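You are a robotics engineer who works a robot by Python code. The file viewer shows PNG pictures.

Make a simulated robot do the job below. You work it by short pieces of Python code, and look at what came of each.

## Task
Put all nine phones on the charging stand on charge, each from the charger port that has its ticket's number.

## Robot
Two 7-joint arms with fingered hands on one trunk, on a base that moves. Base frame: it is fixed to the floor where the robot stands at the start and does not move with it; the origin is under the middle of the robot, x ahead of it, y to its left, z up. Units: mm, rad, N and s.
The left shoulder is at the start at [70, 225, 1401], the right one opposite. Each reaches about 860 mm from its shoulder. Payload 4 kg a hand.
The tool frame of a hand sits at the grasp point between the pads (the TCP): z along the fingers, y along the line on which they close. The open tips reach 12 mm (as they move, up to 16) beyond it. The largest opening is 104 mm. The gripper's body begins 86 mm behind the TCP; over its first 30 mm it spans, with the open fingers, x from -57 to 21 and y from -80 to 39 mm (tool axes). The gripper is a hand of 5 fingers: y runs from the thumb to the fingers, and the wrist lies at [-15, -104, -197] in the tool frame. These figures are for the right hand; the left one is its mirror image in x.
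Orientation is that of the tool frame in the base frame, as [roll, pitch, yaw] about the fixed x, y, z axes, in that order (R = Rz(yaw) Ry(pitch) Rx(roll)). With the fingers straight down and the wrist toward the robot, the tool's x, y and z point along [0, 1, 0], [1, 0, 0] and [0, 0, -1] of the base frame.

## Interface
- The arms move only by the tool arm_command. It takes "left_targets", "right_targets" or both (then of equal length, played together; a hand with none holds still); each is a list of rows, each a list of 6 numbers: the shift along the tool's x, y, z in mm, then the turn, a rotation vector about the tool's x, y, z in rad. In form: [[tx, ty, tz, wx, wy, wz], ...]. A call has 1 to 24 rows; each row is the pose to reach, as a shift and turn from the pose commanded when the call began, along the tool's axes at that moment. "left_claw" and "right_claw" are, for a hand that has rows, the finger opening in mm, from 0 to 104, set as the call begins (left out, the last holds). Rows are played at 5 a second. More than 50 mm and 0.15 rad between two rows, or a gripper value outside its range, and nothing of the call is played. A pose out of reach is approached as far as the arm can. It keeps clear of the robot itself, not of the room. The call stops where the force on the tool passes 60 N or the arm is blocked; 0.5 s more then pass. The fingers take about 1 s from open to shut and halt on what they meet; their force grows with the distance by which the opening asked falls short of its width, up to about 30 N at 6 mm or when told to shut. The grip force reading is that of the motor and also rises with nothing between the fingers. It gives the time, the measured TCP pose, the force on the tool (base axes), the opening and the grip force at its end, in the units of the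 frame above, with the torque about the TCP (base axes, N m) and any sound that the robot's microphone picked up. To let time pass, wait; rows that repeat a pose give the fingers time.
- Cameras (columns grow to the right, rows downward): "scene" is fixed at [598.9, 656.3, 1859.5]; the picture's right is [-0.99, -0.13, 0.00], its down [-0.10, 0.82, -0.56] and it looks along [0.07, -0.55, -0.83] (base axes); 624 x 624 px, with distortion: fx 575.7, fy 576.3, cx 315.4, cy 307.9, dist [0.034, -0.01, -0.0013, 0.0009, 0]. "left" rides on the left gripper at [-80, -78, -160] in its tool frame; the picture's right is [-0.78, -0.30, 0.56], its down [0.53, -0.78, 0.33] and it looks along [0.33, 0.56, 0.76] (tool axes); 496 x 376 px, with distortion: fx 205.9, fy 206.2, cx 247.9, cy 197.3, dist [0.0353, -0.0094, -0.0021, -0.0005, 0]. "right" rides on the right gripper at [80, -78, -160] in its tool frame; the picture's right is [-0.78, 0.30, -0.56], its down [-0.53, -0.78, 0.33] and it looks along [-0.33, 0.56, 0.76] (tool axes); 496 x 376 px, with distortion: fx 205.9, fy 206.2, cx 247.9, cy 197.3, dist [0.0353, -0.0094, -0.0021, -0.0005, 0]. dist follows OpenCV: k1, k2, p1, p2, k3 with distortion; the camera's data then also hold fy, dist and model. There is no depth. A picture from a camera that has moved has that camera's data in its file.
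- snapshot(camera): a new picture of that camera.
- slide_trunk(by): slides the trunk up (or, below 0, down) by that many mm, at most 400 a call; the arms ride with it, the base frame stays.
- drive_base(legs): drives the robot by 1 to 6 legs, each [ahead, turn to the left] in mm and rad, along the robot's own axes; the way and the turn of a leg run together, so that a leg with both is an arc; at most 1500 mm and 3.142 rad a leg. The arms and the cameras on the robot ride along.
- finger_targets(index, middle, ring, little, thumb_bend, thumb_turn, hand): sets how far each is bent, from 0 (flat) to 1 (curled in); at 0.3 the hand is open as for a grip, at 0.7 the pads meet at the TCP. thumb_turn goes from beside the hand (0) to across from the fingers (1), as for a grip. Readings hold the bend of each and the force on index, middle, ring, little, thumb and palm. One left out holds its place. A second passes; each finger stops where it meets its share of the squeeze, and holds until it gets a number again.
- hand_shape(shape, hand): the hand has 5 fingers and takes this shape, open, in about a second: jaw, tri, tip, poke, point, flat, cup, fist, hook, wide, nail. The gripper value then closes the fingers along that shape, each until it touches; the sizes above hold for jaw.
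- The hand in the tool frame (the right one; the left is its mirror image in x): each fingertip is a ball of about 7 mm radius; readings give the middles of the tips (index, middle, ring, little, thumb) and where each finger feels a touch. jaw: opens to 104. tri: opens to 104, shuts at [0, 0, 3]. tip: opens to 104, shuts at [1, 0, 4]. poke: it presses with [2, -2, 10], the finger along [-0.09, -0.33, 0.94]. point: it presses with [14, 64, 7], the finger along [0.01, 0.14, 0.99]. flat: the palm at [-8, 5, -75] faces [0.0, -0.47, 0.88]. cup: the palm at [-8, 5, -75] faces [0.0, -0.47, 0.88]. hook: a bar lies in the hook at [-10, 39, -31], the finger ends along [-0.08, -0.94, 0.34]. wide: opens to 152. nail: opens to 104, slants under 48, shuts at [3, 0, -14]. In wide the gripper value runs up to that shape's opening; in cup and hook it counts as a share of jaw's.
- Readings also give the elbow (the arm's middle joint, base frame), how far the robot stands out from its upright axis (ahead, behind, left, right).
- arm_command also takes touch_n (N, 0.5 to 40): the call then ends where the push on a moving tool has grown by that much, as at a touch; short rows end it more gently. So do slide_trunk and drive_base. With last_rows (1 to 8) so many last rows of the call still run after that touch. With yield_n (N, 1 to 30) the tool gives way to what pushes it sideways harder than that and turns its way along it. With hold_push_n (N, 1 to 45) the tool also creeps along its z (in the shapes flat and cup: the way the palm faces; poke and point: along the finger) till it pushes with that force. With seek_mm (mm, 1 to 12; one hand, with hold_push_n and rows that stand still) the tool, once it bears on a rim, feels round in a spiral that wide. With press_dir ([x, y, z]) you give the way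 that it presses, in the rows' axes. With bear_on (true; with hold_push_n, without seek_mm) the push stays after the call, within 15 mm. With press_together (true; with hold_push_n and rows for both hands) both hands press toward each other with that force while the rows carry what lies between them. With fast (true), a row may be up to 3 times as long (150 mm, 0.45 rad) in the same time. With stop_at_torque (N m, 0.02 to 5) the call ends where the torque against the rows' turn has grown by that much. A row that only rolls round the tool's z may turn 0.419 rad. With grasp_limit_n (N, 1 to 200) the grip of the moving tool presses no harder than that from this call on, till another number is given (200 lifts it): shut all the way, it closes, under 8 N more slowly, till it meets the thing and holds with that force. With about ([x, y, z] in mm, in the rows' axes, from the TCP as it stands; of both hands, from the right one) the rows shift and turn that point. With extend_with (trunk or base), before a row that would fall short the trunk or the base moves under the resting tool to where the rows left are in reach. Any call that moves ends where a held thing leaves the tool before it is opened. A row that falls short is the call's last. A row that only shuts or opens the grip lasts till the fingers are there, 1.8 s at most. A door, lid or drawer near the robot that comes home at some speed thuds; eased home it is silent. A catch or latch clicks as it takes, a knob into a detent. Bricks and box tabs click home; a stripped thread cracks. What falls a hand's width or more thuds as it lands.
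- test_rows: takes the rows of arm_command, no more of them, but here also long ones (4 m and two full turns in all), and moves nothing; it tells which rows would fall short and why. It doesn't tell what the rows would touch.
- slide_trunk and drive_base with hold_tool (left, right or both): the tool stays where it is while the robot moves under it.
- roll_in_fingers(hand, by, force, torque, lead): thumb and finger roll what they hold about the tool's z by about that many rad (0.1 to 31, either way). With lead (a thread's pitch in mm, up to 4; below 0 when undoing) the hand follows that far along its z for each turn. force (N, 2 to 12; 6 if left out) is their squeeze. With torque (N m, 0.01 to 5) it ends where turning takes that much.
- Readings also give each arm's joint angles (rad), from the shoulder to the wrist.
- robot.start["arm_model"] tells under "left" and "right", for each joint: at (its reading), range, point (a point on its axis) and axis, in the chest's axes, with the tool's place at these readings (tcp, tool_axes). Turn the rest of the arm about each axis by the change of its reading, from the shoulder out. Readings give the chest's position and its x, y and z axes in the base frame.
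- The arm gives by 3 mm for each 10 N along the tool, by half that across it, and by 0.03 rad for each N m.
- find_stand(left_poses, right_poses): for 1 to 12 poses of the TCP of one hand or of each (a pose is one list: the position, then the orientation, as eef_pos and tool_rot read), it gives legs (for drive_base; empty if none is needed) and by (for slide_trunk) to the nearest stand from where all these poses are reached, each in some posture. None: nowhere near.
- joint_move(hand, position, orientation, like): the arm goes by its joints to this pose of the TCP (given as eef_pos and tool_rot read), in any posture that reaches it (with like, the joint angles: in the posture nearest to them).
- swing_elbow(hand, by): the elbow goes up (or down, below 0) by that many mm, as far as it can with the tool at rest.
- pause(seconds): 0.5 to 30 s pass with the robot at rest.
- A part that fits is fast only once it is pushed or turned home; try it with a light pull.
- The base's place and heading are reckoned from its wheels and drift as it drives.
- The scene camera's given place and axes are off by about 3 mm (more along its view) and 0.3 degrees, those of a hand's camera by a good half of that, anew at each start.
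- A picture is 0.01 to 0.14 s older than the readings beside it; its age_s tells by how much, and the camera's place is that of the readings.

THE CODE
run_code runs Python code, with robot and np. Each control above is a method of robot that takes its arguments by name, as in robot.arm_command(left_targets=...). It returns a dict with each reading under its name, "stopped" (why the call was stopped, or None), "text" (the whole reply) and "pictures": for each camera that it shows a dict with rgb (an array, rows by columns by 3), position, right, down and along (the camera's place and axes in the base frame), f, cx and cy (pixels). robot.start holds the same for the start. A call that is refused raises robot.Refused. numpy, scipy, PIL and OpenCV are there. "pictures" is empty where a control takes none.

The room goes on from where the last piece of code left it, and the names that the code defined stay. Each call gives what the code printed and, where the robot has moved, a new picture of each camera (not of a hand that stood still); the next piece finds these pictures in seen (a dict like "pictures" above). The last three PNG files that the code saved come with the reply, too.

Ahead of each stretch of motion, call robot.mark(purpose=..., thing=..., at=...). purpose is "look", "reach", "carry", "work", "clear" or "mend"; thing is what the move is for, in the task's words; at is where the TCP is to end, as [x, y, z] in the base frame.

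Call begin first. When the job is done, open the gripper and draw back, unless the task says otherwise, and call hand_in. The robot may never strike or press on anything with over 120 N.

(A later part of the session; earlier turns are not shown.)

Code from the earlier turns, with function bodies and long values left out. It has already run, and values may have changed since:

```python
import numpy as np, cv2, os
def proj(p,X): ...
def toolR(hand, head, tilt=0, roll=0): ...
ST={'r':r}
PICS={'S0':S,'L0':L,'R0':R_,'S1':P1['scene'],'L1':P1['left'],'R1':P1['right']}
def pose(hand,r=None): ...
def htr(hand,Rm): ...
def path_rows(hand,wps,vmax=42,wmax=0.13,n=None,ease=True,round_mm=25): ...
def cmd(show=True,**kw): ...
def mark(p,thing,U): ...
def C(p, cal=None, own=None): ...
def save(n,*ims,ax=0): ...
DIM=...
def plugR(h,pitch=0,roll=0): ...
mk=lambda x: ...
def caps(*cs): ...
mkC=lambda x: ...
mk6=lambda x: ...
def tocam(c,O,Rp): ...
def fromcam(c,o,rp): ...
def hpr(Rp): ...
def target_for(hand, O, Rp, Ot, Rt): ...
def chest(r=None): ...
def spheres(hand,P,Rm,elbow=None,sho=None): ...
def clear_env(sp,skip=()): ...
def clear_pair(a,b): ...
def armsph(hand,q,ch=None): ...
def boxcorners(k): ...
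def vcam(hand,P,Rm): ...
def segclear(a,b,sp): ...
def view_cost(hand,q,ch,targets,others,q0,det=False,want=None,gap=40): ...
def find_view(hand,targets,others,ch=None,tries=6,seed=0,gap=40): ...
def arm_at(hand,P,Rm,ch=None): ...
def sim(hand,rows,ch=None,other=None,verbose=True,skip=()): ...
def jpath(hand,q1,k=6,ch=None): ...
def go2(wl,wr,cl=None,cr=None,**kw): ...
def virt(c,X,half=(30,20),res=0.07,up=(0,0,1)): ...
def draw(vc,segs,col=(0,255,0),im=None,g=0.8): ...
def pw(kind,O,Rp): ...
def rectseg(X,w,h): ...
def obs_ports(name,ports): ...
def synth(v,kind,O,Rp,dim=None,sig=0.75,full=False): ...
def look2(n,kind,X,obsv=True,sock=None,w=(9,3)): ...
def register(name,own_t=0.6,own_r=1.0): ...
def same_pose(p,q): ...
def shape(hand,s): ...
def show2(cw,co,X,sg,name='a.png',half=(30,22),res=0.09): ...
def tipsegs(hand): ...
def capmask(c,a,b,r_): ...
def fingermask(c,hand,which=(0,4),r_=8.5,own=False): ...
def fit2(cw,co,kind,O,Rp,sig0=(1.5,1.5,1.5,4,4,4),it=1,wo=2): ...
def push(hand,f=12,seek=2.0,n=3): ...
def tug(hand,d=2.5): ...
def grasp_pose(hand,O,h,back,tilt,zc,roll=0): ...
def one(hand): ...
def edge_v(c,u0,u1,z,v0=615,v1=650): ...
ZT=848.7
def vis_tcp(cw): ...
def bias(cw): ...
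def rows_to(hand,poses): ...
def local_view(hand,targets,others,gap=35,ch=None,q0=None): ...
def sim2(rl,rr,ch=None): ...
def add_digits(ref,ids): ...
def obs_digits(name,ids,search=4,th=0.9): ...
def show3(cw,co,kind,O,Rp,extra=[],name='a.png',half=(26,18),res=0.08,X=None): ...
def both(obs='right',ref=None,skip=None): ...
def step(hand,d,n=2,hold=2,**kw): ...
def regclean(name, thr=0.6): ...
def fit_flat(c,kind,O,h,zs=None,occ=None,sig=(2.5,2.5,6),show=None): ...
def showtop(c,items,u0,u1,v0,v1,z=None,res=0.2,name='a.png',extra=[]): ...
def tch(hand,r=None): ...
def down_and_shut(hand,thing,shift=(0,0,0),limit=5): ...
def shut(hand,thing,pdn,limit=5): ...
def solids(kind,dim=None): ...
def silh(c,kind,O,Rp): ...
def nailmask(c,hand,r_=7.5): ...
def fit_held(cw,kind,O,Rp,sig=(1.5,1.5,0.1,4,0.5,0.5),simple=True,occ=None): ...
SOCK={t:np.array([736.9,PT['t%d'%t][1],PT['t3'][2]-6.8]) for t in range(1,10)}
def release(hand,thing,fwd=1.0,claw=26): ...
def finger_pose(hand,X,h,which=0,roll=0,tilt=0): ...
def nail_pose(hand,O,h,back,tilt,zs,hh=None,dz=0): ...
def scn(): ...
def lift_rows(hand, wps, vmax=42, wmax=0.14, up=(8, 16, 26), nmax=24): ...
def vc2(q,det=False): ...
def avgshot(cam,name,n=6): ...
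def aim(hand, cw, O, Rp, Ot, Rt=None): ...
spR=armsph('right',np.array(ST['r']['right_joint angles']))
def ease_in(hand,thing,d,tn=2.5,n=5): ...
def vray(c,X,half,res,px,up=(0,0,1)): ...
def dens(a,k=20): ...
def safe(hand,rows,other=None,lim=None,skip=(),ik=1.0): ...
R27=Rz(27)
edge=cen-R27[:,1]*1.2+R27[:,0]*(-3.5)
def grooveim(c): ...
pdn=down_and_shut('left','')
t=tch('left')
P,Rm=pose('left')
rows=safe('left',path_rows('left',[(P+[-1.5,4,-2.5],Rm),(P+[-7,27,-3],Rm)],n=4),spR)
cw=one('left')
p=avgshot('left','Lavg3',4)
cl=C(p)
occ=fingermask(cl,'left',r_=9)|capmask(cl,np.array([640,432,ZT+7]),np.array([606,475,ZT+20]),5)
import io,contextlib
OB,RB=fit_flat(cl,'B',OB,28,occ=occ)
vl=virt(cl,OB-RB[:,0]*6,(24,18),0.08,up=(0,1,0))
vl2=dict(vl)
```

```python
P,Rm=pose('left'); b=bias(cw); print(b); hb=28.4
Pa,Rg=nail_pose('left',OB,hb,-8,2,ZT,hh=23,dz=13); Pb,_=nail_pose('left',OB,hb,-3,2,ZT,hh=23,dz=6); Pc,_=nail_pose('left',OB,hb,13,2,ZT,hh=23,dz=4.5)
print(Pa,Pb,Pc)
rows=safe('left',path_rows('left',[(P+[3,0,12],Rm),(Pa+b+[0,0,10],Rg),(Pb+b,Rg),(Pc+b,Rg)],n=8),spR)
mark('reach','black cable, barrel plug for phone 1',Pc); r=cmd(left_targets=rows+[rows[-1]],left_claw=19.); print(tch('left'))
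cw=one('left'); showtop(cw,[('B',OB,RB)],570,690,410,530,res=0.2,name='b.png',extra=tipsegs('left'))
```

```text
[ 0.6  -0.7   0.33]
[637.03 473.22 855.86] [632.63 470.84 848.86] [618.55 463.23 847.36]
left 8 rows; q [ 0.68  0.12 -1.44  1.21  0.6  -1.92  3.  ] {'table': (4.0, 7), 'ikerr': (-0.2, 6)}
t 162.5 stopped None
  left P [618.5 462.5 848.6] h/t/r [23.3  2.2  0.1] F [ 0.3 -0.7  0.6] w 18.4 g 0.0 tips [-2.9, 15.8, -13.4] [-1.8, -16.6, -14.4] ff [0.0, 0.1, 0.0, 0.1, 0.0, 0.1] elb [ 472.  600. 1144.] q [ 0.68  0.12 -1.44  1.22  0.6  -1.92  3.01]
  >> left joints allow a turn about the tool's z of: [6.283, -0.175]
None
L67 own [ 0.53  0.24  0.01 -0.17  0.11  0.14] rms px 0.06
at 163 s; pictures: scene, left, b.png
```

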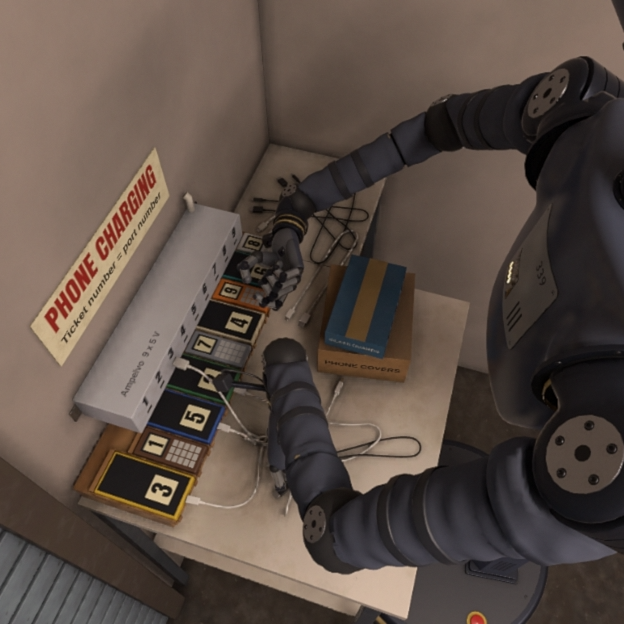

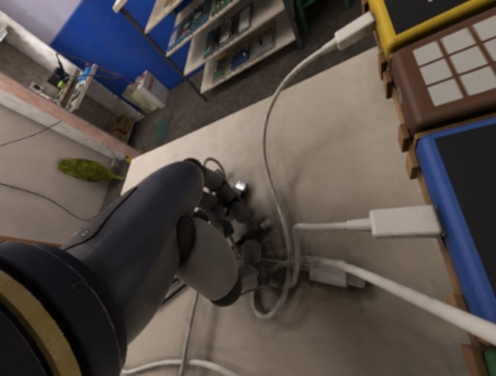

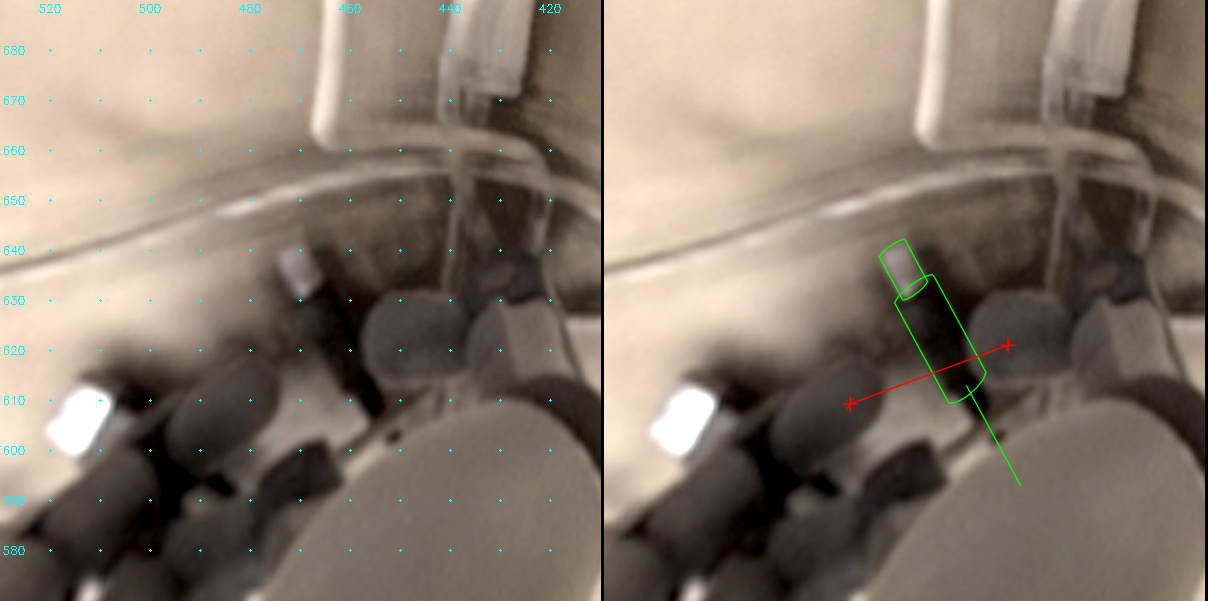

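```python
vl=virt(cw,OB-RB[:,0]*8,(26,18),0.08,up=(0,1,0)); vl2=dict(vl); vl2['rgb']=np.clip((vl['rgb']/255.)**0.6*330-10,0,255).astype(np.uint8)
save('a.png',draw(vl2,[]),draw(vl2,silh(cw,'B',OB,RB)),ax=1)
Pc,_=nail_pose('left',OB,hb,12.5,2,ZT,hh=23); sh=Pc+bias(cw)-pose('left')[0]; sh[2]=0; print(sh)
pdn=down_and_shut('left','',sh)
if pose('left')[0][2]<845.2:
    shut('left','black cable, barrel plug for phone 1',pdn)
cw=one('left'); vl=virt(cw,OB-RB[:,0]*8,(26,18),0.08,up=(0,1,0)); vl2=dict(vl); vl2['rgb']=np.clip((vl['rgb']/255.)**0.6*330-10,0,255).astype(np.uint8)
save('b.png',draw(vl2,[]),draw(vl2,silh(cw,'B',OB,RB)),ax=1)
```

```text
[0.84 1.15 0.  ]
 down [619.5 463.7 847.2] Fz [0.2, -0.19, 2.3] ff [3.1, 0.0, 0.1, 0.1, 0.0, 0.0] touch {0: [2.1, 34.4, -17.0]} z [np.float64(864.3)]
L68 own [ 0.42  0.39  0.04 -0.2   0.07  0.12] rms px 0.05
at 164 s; pictures: scene, a.png, b.png
```

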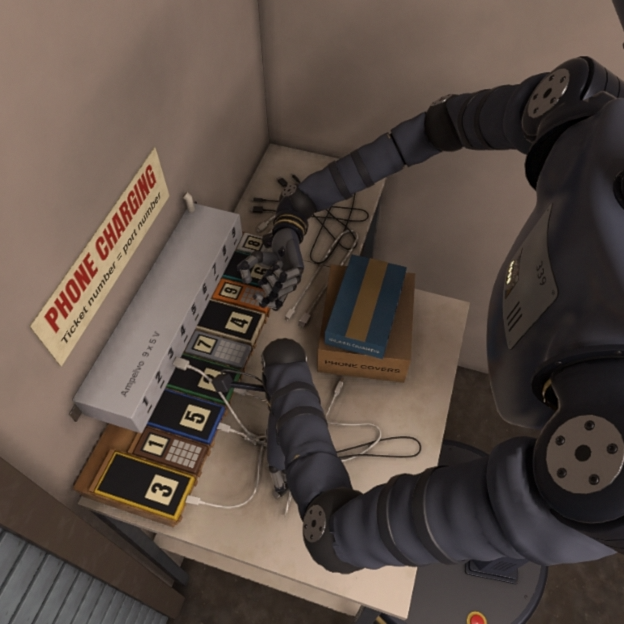

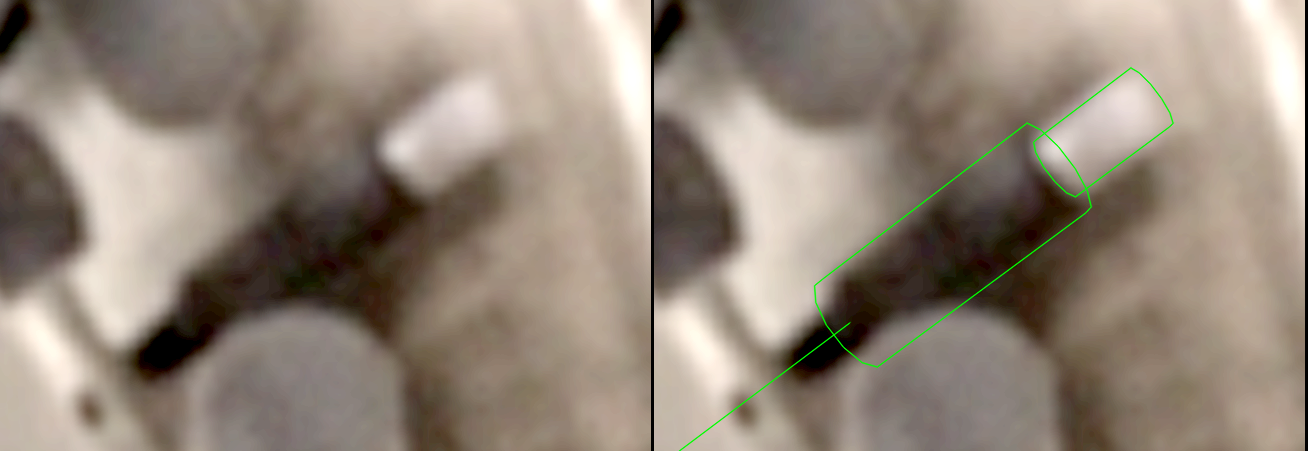

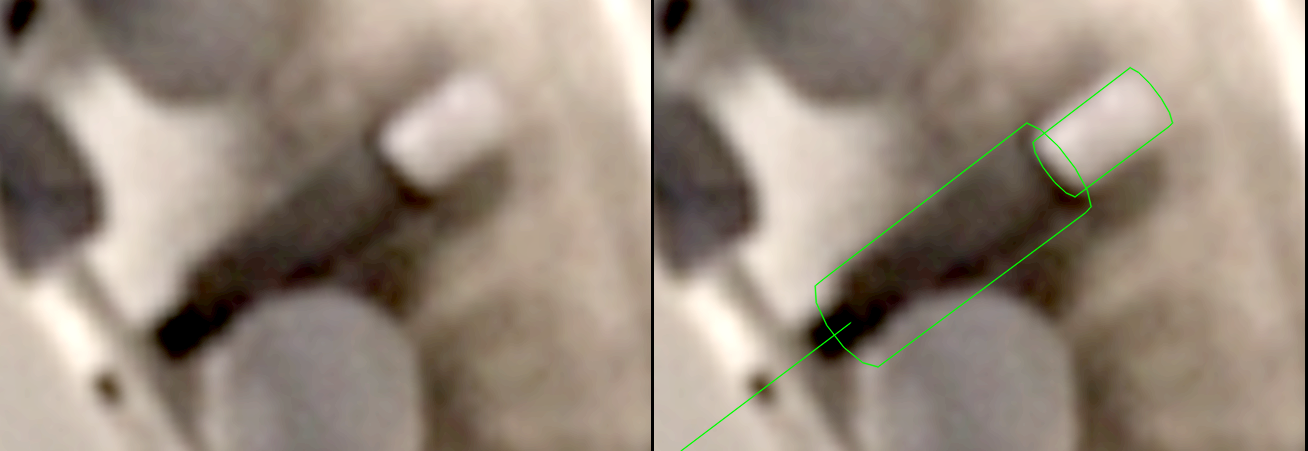

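```python
P,Rm=pose('left'); N0=P+Rm@np.array([-1,0,-7.2]); Rg=toolR('left',18,2,5.5); Pt=N0-Rg@np.array([-1,0,-7.2])+[0,0,-3.0]
rows=safe('left',path_rows('left',[(Pt,Rg)],n=3),spR,lim=dict(table=-8))
pdn=[float(a) for a in Rm.T@np.array([0,0,-1.])]
r=cmd(left_targets=rows+[rows[-1]]*2,hold_push_n=3,press_dir=pdn); P,Rm=pose('left'); t=tch('left'); print(t,[(P+Rm@np.array(v))[2] for v in t.values()], (P+Rm@np.array([-1,0,-7.2]))[2])
cw=one('left'); showtop(cw,[('B',OB,RB)],570,690,410,530,res=0.2,name='b.png',extra=tipsegs('left'))
```

```text
left 3 rows; q [ 0.69  0.07 -1.5   1.13  0.57 -1.95  2.94] {'table': (-0.2, 2), 'ikerr': (-0.2, 2)}
t 165.4 stopped None
  left P [620.1 463.  847.1] h/t/r [18.3  2.4  4.9] F [2.2 1.  3.6] w 19.1 g 0.1 tips [-3.2, 17.1, -13.4] [-3.1, -18.1, -15.8] ff [0.0, 0.0, 0.0, 0.1, 0.0, 0.0] elb [ 479.  584. 1144.] q [ 0.69  0.08 -1.49  1.15  0.56 -1.95  2.95]
  >> left joints allow a turn about the tool's z of: [6.283, -0.175]
Traceback (most recent call last):
  File "code128", line 4, in <module>
    r=cmd(left_targets=rows+[rows[-1]]*2,hold_push_n=3,press_dir=pdn); P,Rm=pose('left'); t=tch('left'); print(t,[(P+Rm@np.array(v))[2] for v in t.values()], (P+Rm@np.array([-1,0,-7.2]))[2])
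                                                                                                                                                 ^^^^^^^^
AttributeError: 'NoneType' object has no attribute 'values'
at 166 s; pictures: scene, left
```

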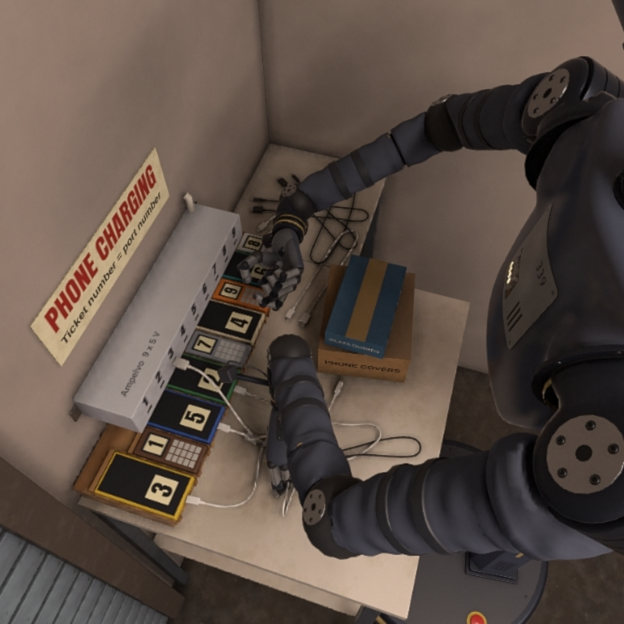

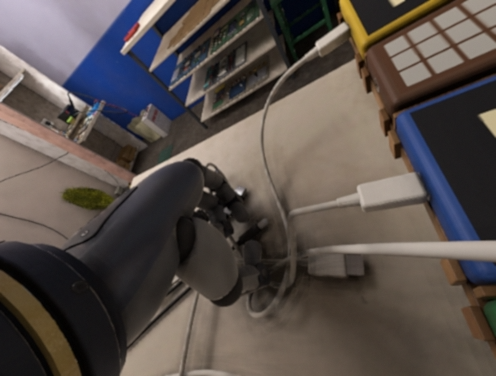

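```python
print(ST['r']['text'])
cw=one('left'); showtop(cw,[('B',OB,RB)],570,690,400,520,res=0.2,name='b.png',extra=tipsegs('left'))
p=avgshot('right','Ravg2',4); p['own']=PICS['R50']['own']; ca=C(p)
X=np.array([620,450,870.]); v=virt(ca,X,(90,50),0.15)
grid=[(np.array([u,460,ZT]),np.array([u,460,ZT+4.])) for u in range(560,741,20)]
save('a.png',draw(v,grid,(255,0,0))); print(cw['position'])
```

```text
time: 165.4
left_eef_pos: [695.8, 338.7, 847.1]
left_tool_rot: [3.056, 0.041, -3.014]
left_force: [2.4, 0.6, 3.6]
left_mean force: [1.21, 0.45, 4.48]
left_wrist_torque: [-0.13, -0.02, 0.07]
left_width: 19.1
left_grip_force: 0.1
left_shape: nail
left_bend: [0.72, 0.93, 0.95, 0.96, 0.5, 1.0]
left_finger forces: [0.0, 0.0, 0.0, 0.1, 0.0, 0.0]
left_fingertips: [[-3.2, 17.1, -13.4], [8.7, -4.5, -47.4], [24.4, -6.9, -55.2], [36.1, -8.0, -61.7], [-3.1, -18.1, -15.8]]
left_joint angles: [0.691, 0.077, -1.494, 1.15, 0.565, -1.953, 2.948]
left_elbow: [580.3, 484.4, 1144.3]
right_eef_pos: [777.6, 110.2, 1056.7]
right_tool_rot: [-0.933, 1.029, -0.1]
right_force: [-1.0, 0.0, 0.7]
right_mean force: [-0.03, 0.11, -0.29]
right_wrist_torque: [0.03, 0.0, 0.01]
right_width: 19.8
right_grip_force: 0.1
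right_shape: nail
right_bend: [0.72, 0.93, 0.95, 0.96, 0.5, 1.0]
right_finger forces: [0.0, 0.1, 0.0, 0.0, 0.0, 0.0]
right_fingertips: [[2.9, 16.8, -14.7], [-8.7, -4.8, -46.8], [-25.0, -7.2, -55.2], [-36.4, -7.9, -61.4], [1.9, -17.6, -14.3]]
right_joint angles: [0.497, 0.805, -1.004, 1.306, -0.4, 1.154, -1.028]
right_elbow: [458.0, -188.9, 1193.9]
left joints allow a turn about the tool's z of: [6.283, -0.175]
trunk travel left (down, up): [-896.0, 44.0]
robot x, y, heading: [288.4, 274.3, -0.059]
stands out: [529.0, 270.0, 308.0, 527.0]
chest position: [287.5, 271.9, 1401.3]
chest axes: [[0.9984, -0.0568, -0.0001], [0.0568, 0.9984, 0.0001], [0.0, -0.0001, 1.0]]
L69 own [ 0.19 -0.27  0.37 -0.23  0.06 -0.48] rms px 0.20
[ 717.32  400.55 1001.31]
at 166 s; pictures: b.png, a.png
```

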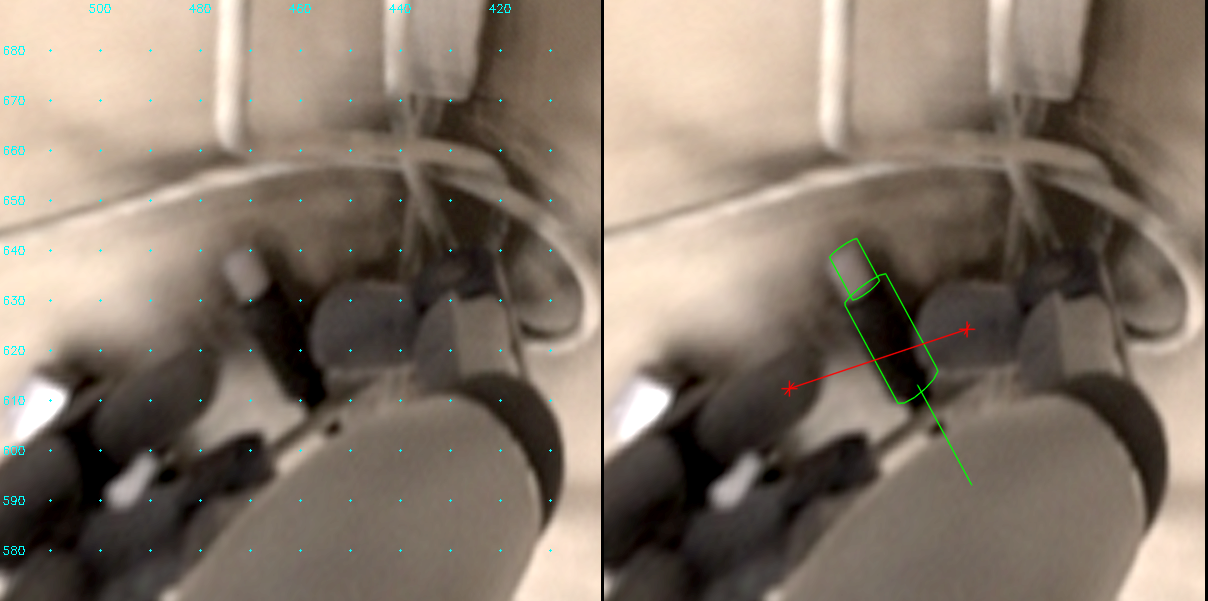

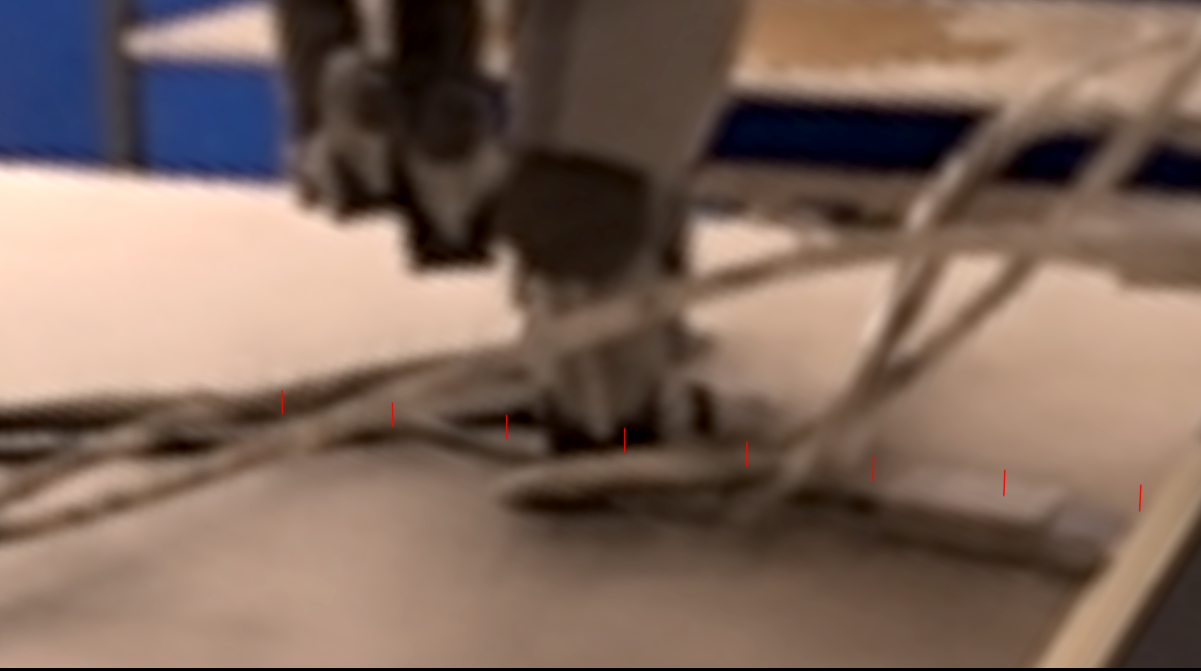

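```python
P,Rm=pose('left'); N0=P+Rm@np.array([-1,0,-7.2]); Rg=toolR('left',2,2,-1); Pt=N0-Rg@np.array([-1,0,-7.2])+[0.5,0.5,-0.5]
mark('reach','black cable, barrel plug for phone 1',Pt)
rows=safe('left',path_rows('left',[(Pt,Rg)],n=4),spR,lim=dict(table=-8))
r=cmd(left_targets=rows,left_claw=12.)
pdn=down_and_shut('left',''); print(ST['r']['left_wrist_torque'])
cw=one('left'); showtop(cw,[('B',OB,RB)],570,690,400,520,res=0.2,name='b.png',extra=tipsegs('left'))
```

```text
left 4 rows; q [ 0.71  0.19 -1.58  1.36  0.51 -1.84  2.8 ] {'table': (2.7, 3), 'ikerr': (-0.2, 3)}
t 167.0 stopped None
  left P [618.8 465.  845.6] h/t/r [ 2.   1.6 -0.7] F [-0.2  0.1  0.8] w 11.5 g 0.1 tips [-3.2, 13.2, -14.0] [-3.0, -13.6, -15.6] ff [0.0, 0.0, 0.0, 0.0, 0.0, 0.2] elb [ 476.  623. 1151.] q [ 0.7   0.19 -1.57  1.36  0.5  -1.85  2.79]
  >> left joints allow a turn about the tool's z of: [6.283, -0.698]
 down [619.6 463.4 843. ] Fz [0.59, 0.21, 1.89] ff [0.8, 0.1, 0.0, 0.0, 0.0, 0.0] touch {0: [-5.0, 14.9, -6.3]} z [np.float64(849.2)]
[-0.07, -0.01, 0.02]
L70 own [ 0.18 -0.63  0.18 -0.25  0.14 -0.11] rms px 0.07
at 169 s; pictures: scene, left, b.png
```

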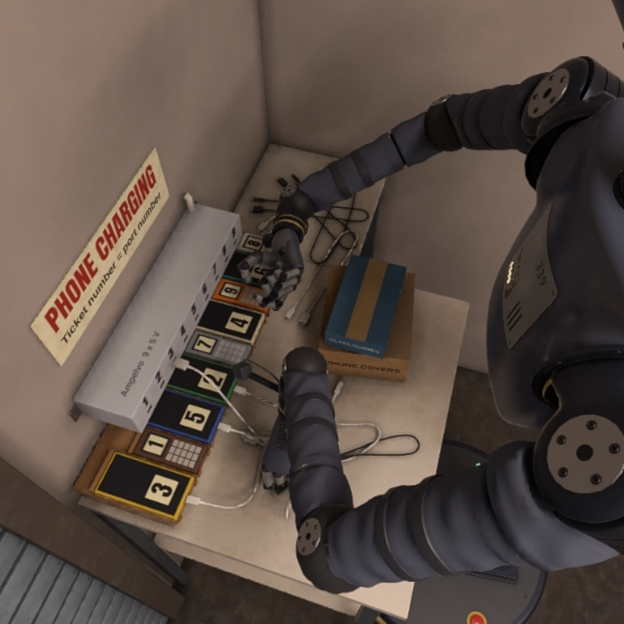

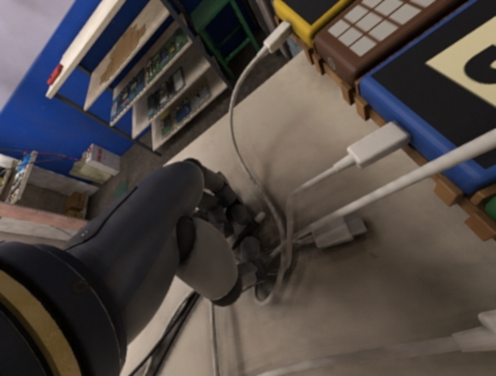

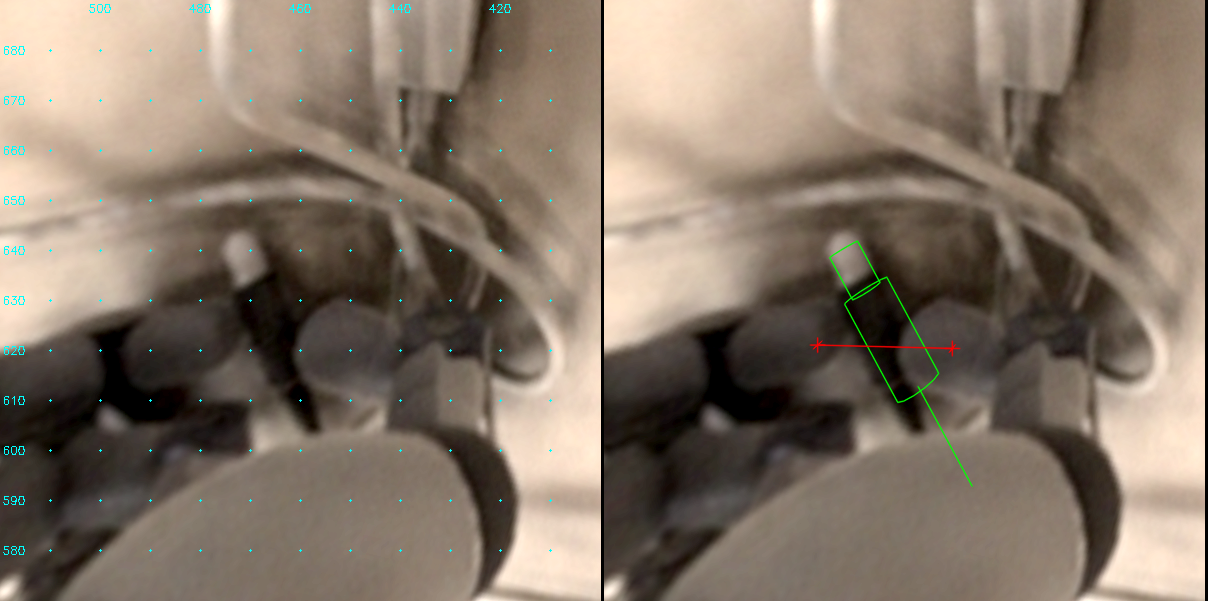

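```python
shut('left','black cable, barrel plug for phone 1',pdn)
cw=one('left'); O,Rp=fit_held(cw,'B',np.array([633,465,ZT+4.3]),plugR(10),sig=(2,3,0.1,10,1,0.1))
vl=virt(cw,O-Rp[:,0]*8,(26,18),0.08,up=(0,1,0)); vl2=dict(vl); vl2['rgb']=np.clip((vl['rgb']/255.)**0.6*350-10,0,255).astype(np.uint8)
save('b.png',draw(vl2,[]),draw(vl2,silh(cw,'B',O,Rp)),ax=1)
```

```text
shut [619.4 463.5 842.6] w 5.4 ff [3.9, 0.0, 0.0, 0.0, 3.2, 0.1] tips [-3.9, 8.0, -13.5] [-1.7, -10.3, -16.3] touch {0: [-6.0, 4.5, -12.2], 4: [-1.8, -4.4, -13.8]}
L71 own [ 0.44 -1.31 -0.06  1.13  0.18  0.48] rms px 0.10
 fit [633.59 465.81 852.98  11.    -0.29  -0.01] sd [0.1  0.09 0.1  0.64 0.97 0.1 ] rms 3.5
at 170 s; pictures: scene, left, b.png
```

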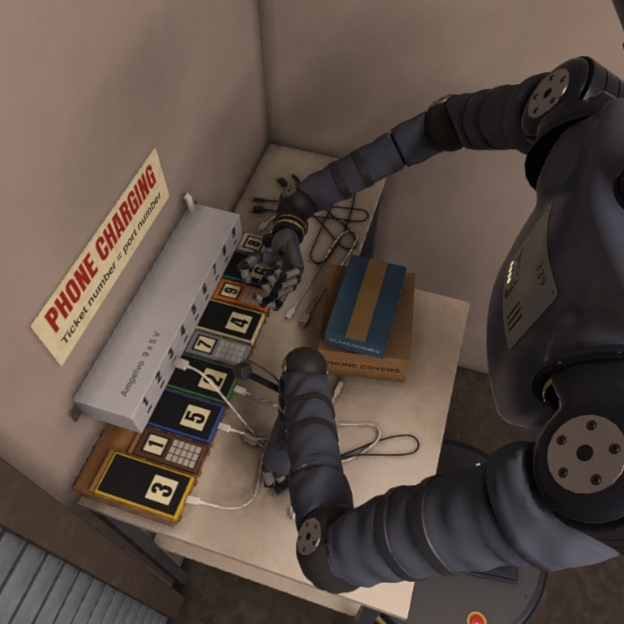

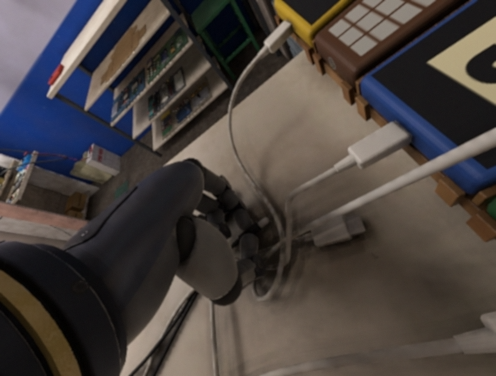

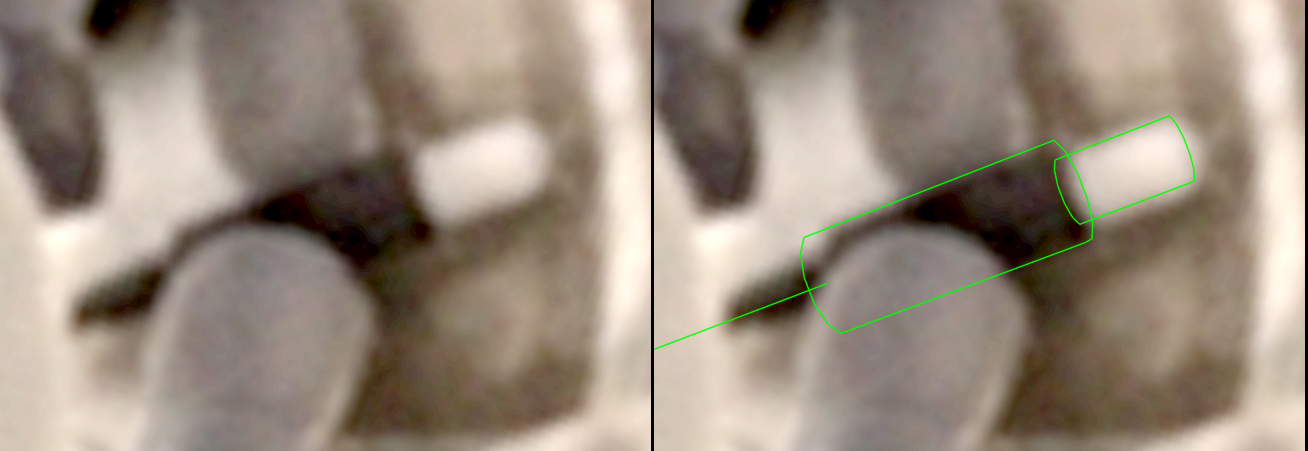

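```python
DIM['B']={'body':(21,8.7,8.7),'metal':(10,5.5,5.5)}
P,Rm=pose('left'); Ot=SOCK[1]+[-23,0,0]; INH=tocam(cw,O,Rp)
Pt,Rt=aim('left',cw,O,plugR(8,0,0),Ot); print(Pt,htr('left',Rt))
rows=safe('left',lift_rows('left',[(P+[25,18,48],Rm),(Pt+[-18,0,2],Rt),(Pt,Rt)]),spR)
mark('carry','black cable, barrel plug to phone 1',Pt)
r=cmd(left_targets=rows+[rows[-1]],grasp_limit_n=18); print(tch('left'))
cw,co=both('right',ref='R50'); Op,Rpp=fromcam(cw,*INH); print(Op,hpr(Rpp))
O,Rp=fit_held(cw,'B',Op,Rpp,sig=(1.5,1.5,0.2,6,1,0.1))
show3(cw,co,'B',O,Rp,extra=rectseg(SOCK[1],6,6),name='a.png',half=(30,20),res=0.1)
```

```text
[699.65 511.73 896.08] [-6.03  1.43 -0.78]
left 7 rows; q [ 0.87  0.28 -1.55  1.36  0.55 -1.79  2.53] {'table': (6.7, 0), 'stand': (19.8, 6), 'charger': (41.0, 6), 'ikerr': (-0.1, 2)}
t 172.2 stopped None
  left P [700.9 512.6 894.1] h/t/r [-6.3  1.3 -0.7] F [-0.1  0.8  0.1] w 2.6 g 18.5 tips [-3.9, 7.4, -13.6] [-2.1, -10.4, -16.1] ff [16.3, 0.1, 0.0, 0.0, 16.1, 0.1] elb [ 507.  656. 1192.] q [ 0.87  0.28 -1.54  1.37  0.54 -1.79  2.52]
  >> left joints allow a turn about the tool's z of: [6.283, -1.047]
{0: [-2.4, 2.8, -11.0], 4: [-1.0, -4.9, -12.2]}
L72 own [ 0.04 -1.    0.79 -3.41  1.01 -0.06] rms px 0.34
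[714.56 512.54 904.96] [ 2.83 -0.59  0.02]
 fit [715.   511.   904.83   6.41  -9.29   0.01] sd [0.11 0.14 0.23 0.54 0.89 0.1 ] rms 9.7
at 172 s; pictures: scene, left, a.png
```

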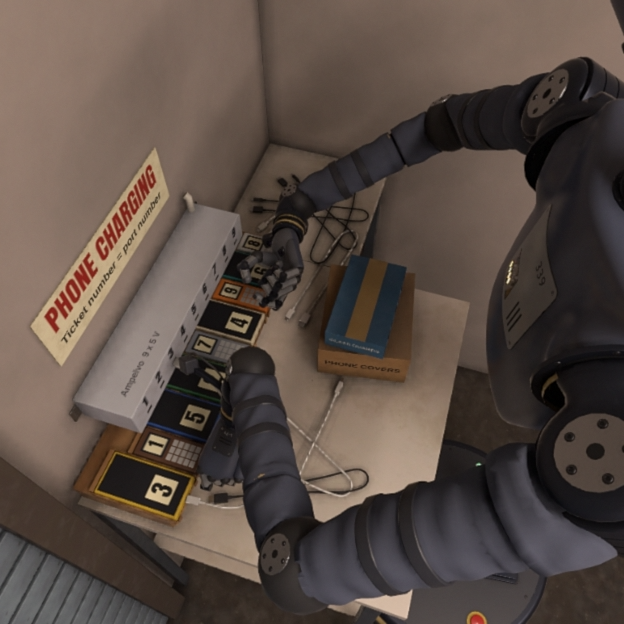

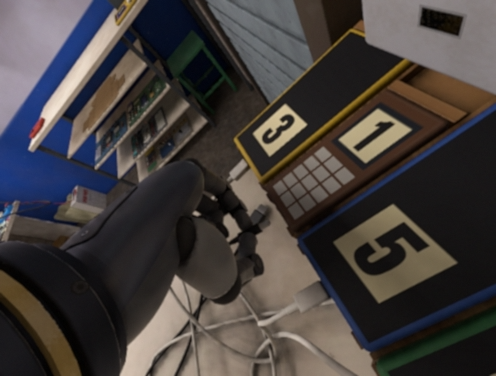

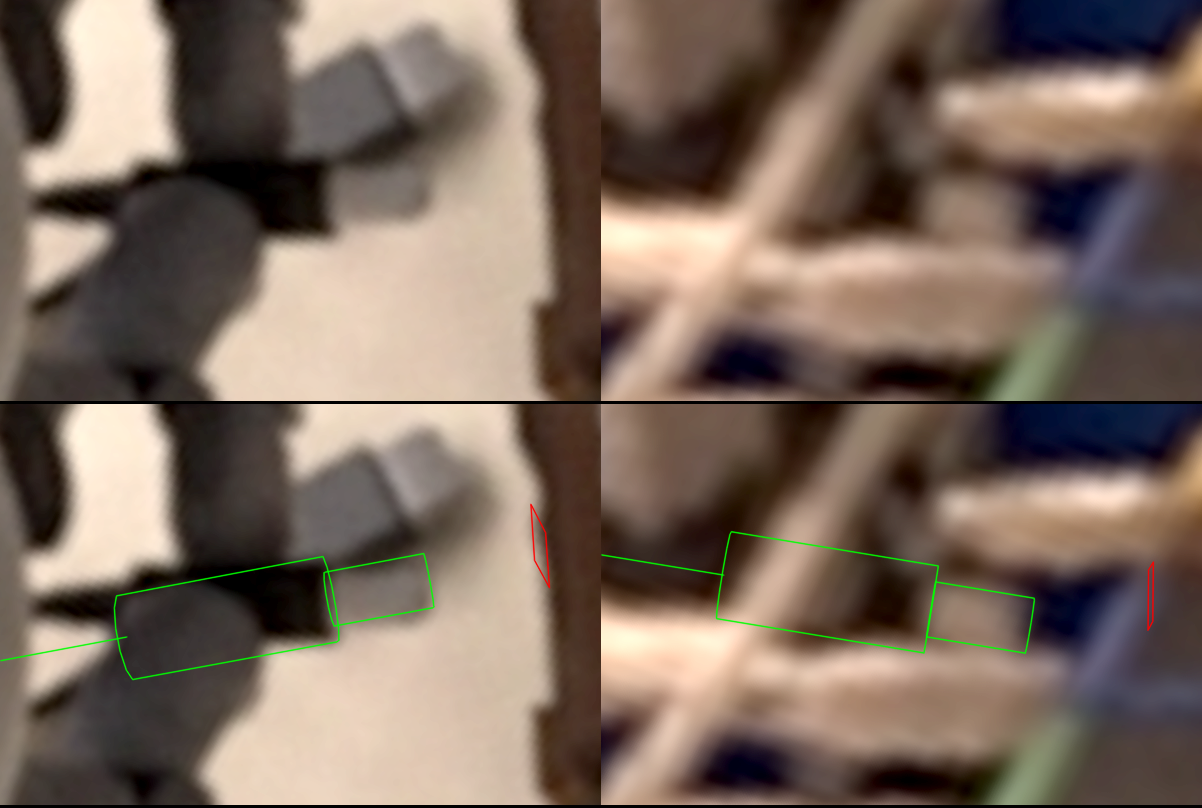

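```python
cw=regclean(cw['name']); Op,Rpp=fromcam(cw,*INH); print(Op,hpr(Rpp))
OA,RA=fit_flat(cw,'A',[707,560],25,occ=fingermask(cw,'left',r_=9)|capmask(cw,Op-Rpp[:,0]*25,Op+Rpp[:,0]*10,5.5),sig=(8,8,10))
def plugmask(c,kind,O,Rp,g=1):
    m=np.zeros(c['rgb'].shape[:2],np.uint8)
    for _,F in solids(kind):
        V=np.concatenate([f[0] for f in F]); q=proj(c,O+V@Rp.T); cv2.fillConvexPoly(m,cv2.convexHull(np.round(q).astype(np.int32)),1)
    return cv2.dilate(m,np.ones((2*g+1,2*g+1),np.uint8))>0
O,Rp=fit_held(cw,'B',Op+[0,-1,0],plugR(-4,0,0),sig=(1.5,1.5,0.1,6,0.3,0.1),occ=plugmask(cw,'A',OA,RA))
show3(cw,co,'B',O,Rp,extra=rectseg(SOCK[1],6,6)+silh(cw,'A',OA,RA),name='a.png',half=(30,20),res=0.1)
```

```text
L72 own [ 0.23 -0.64  1.02 -1.48  0.38 -0.33] rms px 0.30
L72 own [ 0.27 -0.53  1.07 -0.96  0.16 -0.34] rms px 0.27
[714.52 512.68 904.64] [ 2.79 -0.55  0.16]
 fit [705.7  560.46 852.7   14.19   0.    -0.03] sd [0.12 0.08 0.02 0.63 0.05 0.05] rms 9.0
 fit [715.4  510.9  904.66  -5.74  -5.85   0.03] sd [0.08 0.08 0.1  0.29 0.45 0.1 ] rms 7.6
at 172 s; pictures: a.png
```

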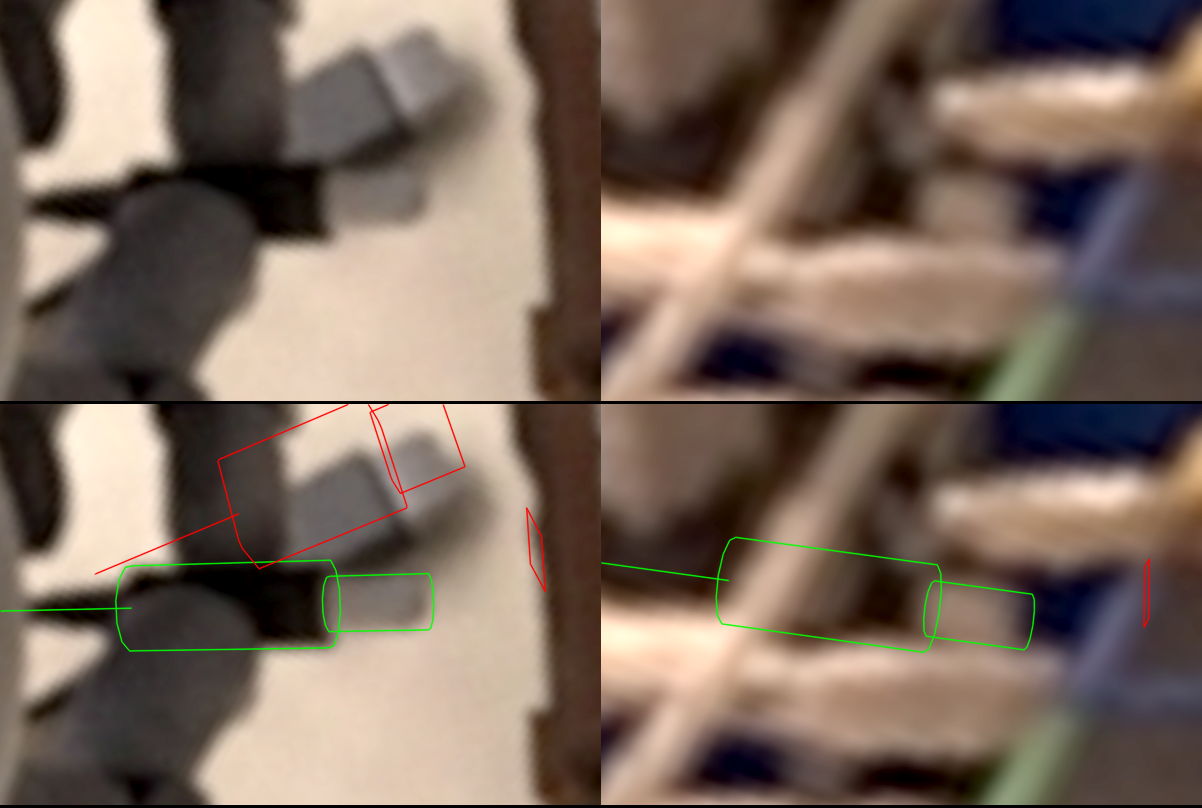

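```python
DIM['B']={'body':(19.5,7.7,7.7),'metal':(9.6,5.3,5.3)}
Xc=O-Rp[:,0]*3
def vpt(c,X,half,res,px,z):
    o,e=vray(c,X,half,res,px,up=(0,1,0) if c['cam']=='left' else (0,-1,0)); return o+e*(z-o[2])/e[2]
A1=vpt(cw,Xc,(30,20),0.1,(422,195),904.9); A0=vpt(cw,Xc,(30,20),0.1,(50,204),904.9); print(A0,A1)
hB=np.degrees(np.arctan2(*(A1-A0)[[1,0]])); RB=plugR(hB); OB=A1-RB[:,0]*9.6; print(hB,OB)
show3(cw,co,'B',OB,RB,extra=rectseg(SOCK[1],6,6),name='b.png',half=(30,20),res=0.1)
Pv,Rv=vis_tcp(cw); print('in tool',Rv.T@(OB-RB[:,0]*12.5-Pv))
INH=tocam(cw,OB,RB); Ot=SOCK[1]+[-14.5,0,0]
Pt,Rt=aim('left',cw,OB,RB,Ot); print(Pt,htr('left',Rt))
rows=safe('left',path_rows('left',[(Pt,Rt)],n=3),spR,lim=dict(stand=0))
mark('carry','black cable, barrel plug to phone 1',Pt); cmd(left_targets=rows+[rows[-1]]); print(tch('left'))
cw,co=both('right',ref='R50'); cw=regclean(cw['name']); Op,Rpp=fromcam(cw,*INH); print(Op,hpr(Rpp))
show3(cw,co,'B',Op,Rpp,extra=rectseg(SOCK[1],6,6),name='a.png',half=(30,20),res=0.1)
```

```text
[684.19 515.65 904.9 ] [725.07 509.59 904.9 ]
-8.429071647649117 [715.57 510.99 904.9 ]
in tool [ -2.77  -0.51 -10.07]
[707.55 511.45 895.66] [ 2.15  1.32 -0.72]
left 3 rows; q [ 0.86  0.24 -1.48  1.27  0.57 -1.82  2.58] {'stand': (13.7, 2), 'charger': (24.0, 2), 'ikerr': (-0.3, 0)}
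t 173.4 stopped None
  left P [707.6 510.3 897.2] h/t/r [ 2.2  1.4 -0.7] F [0.3 0.2 0. ] w 2.6 g 17.7 tips [-3.9, 7.4, -13.6] [-2.1, -10.4, -16.1] ff [16.4, 0.0, 0.0, 0.0, 16.1, 0.1] elb [ 510.  643. 1187.] q [ 0.86  0.24 -1.48  1.28  0.56 -1.83  2.58]
  >> left joints allow a turn about the tool's z of: [6.283, -0.873]
{0: [-1.9, 3.2, -10.8], 4: [-1.6, -4.9, -13.1]}
L73 own [ 0.8  -0.54  0.54 -1.74  1.12  0.75] rms px 0.38
L73 own [ 0.97 -0.37  0.66 -0.55  0.89  0.33] rms px 0.22
[721.86 511.11 906.52] [ 0.06  0.29 -0.06]
at 173 s; pictures: scene, left, b.png, a.png
```

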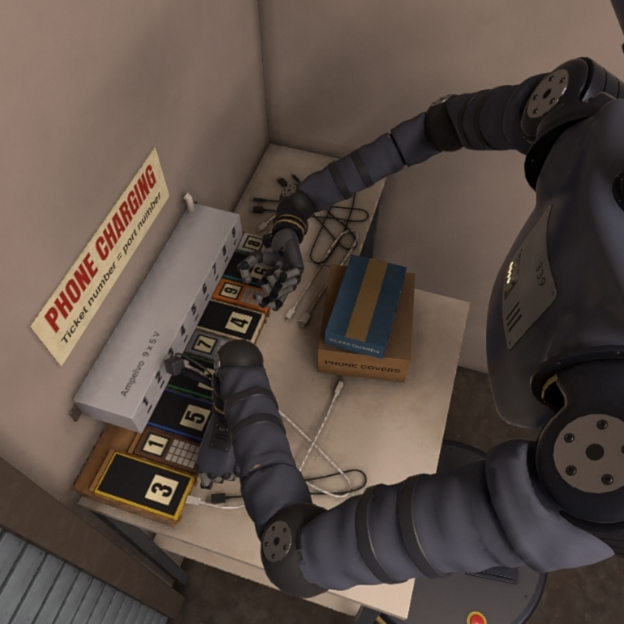

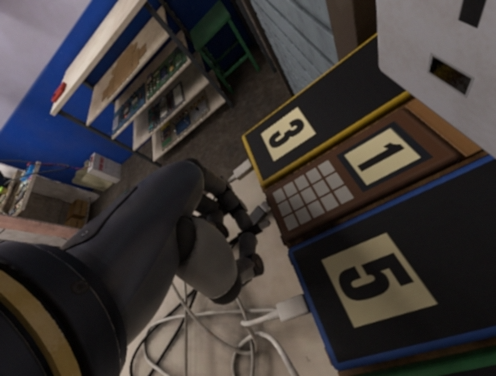

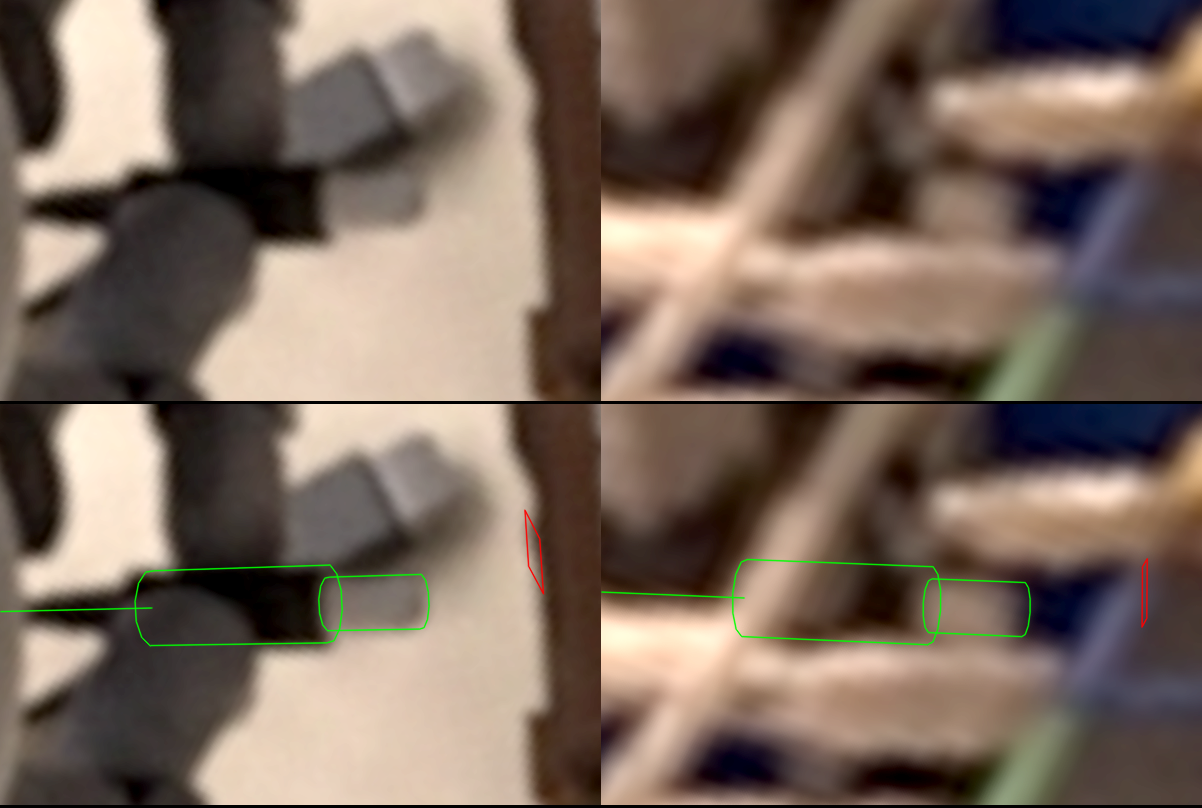

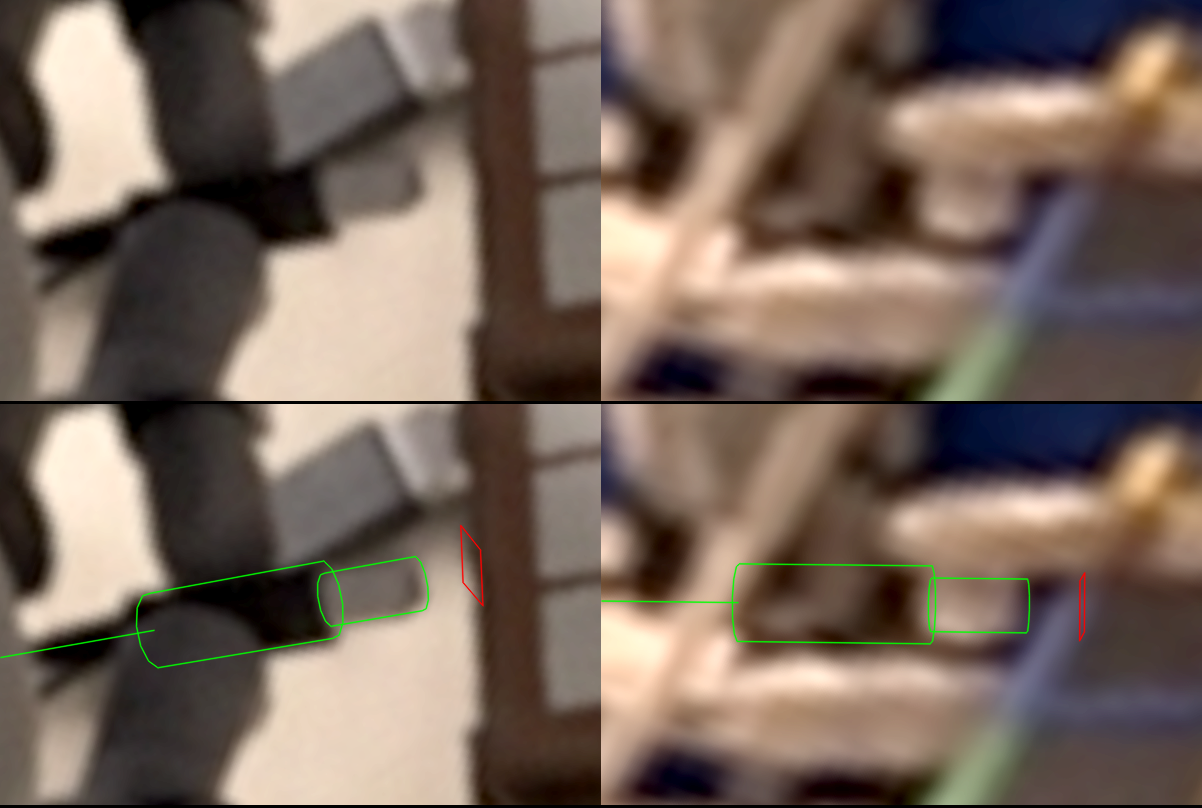

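```python
P,Rm=pose('left'); sim('left',path_rows('left',[(P+[19,0,0],Rm)],n=2),other=spR)
r=ease_in('left','plug the black cable into phone 1',[13,0.6,0.1],n=6)
cw,co=both('right',ref='R50'); cw=regclean(cw['name']); Op,Rpp=fromcam(cw,*INH); print(Op,hpr(Rpp))
show3(cw,co,'B',Op,Rpp,extra=rectseg(SOCK[1],6,6),name='a.png',half=(30,20),res=0.1)
```

```text
left 2 rows; q [ 0.88  0.2  -1.47  1.18  0.57 -1.8   2.54] {'stand': (-4.3, 1), 'charger': (13.1, 1), 'ikerr': (-0.0, 1)}
 moved [ 8.2  1.6 -0.9] F [-0.1 -0.   0.2] w 2.5 stopped in row 6 (left hand): the force on the tool changed by as much as was asked; the commanded pose now lies on the row's line, as far along as the tool got [] {0: [-1.9, 3.2, -11.8], 4: [-2.0, -5.4, -13.4]}
L74 own [ 1.04 -0.75  0.18 -1.75  0.77  0.26] rms px 0.49
L74 own [ 1.02 -0.67  0.28 -0.91  1.2   0.43] rms px 0.27
L74 own [ 1.23 -0.61  0.42 -0.6   0.49 -0.25] rms px 0.19
[730.53 512.32 906.58] [ 0.    0.25 -0.04]
at 175 s; pictures: scene, left, a.png
```

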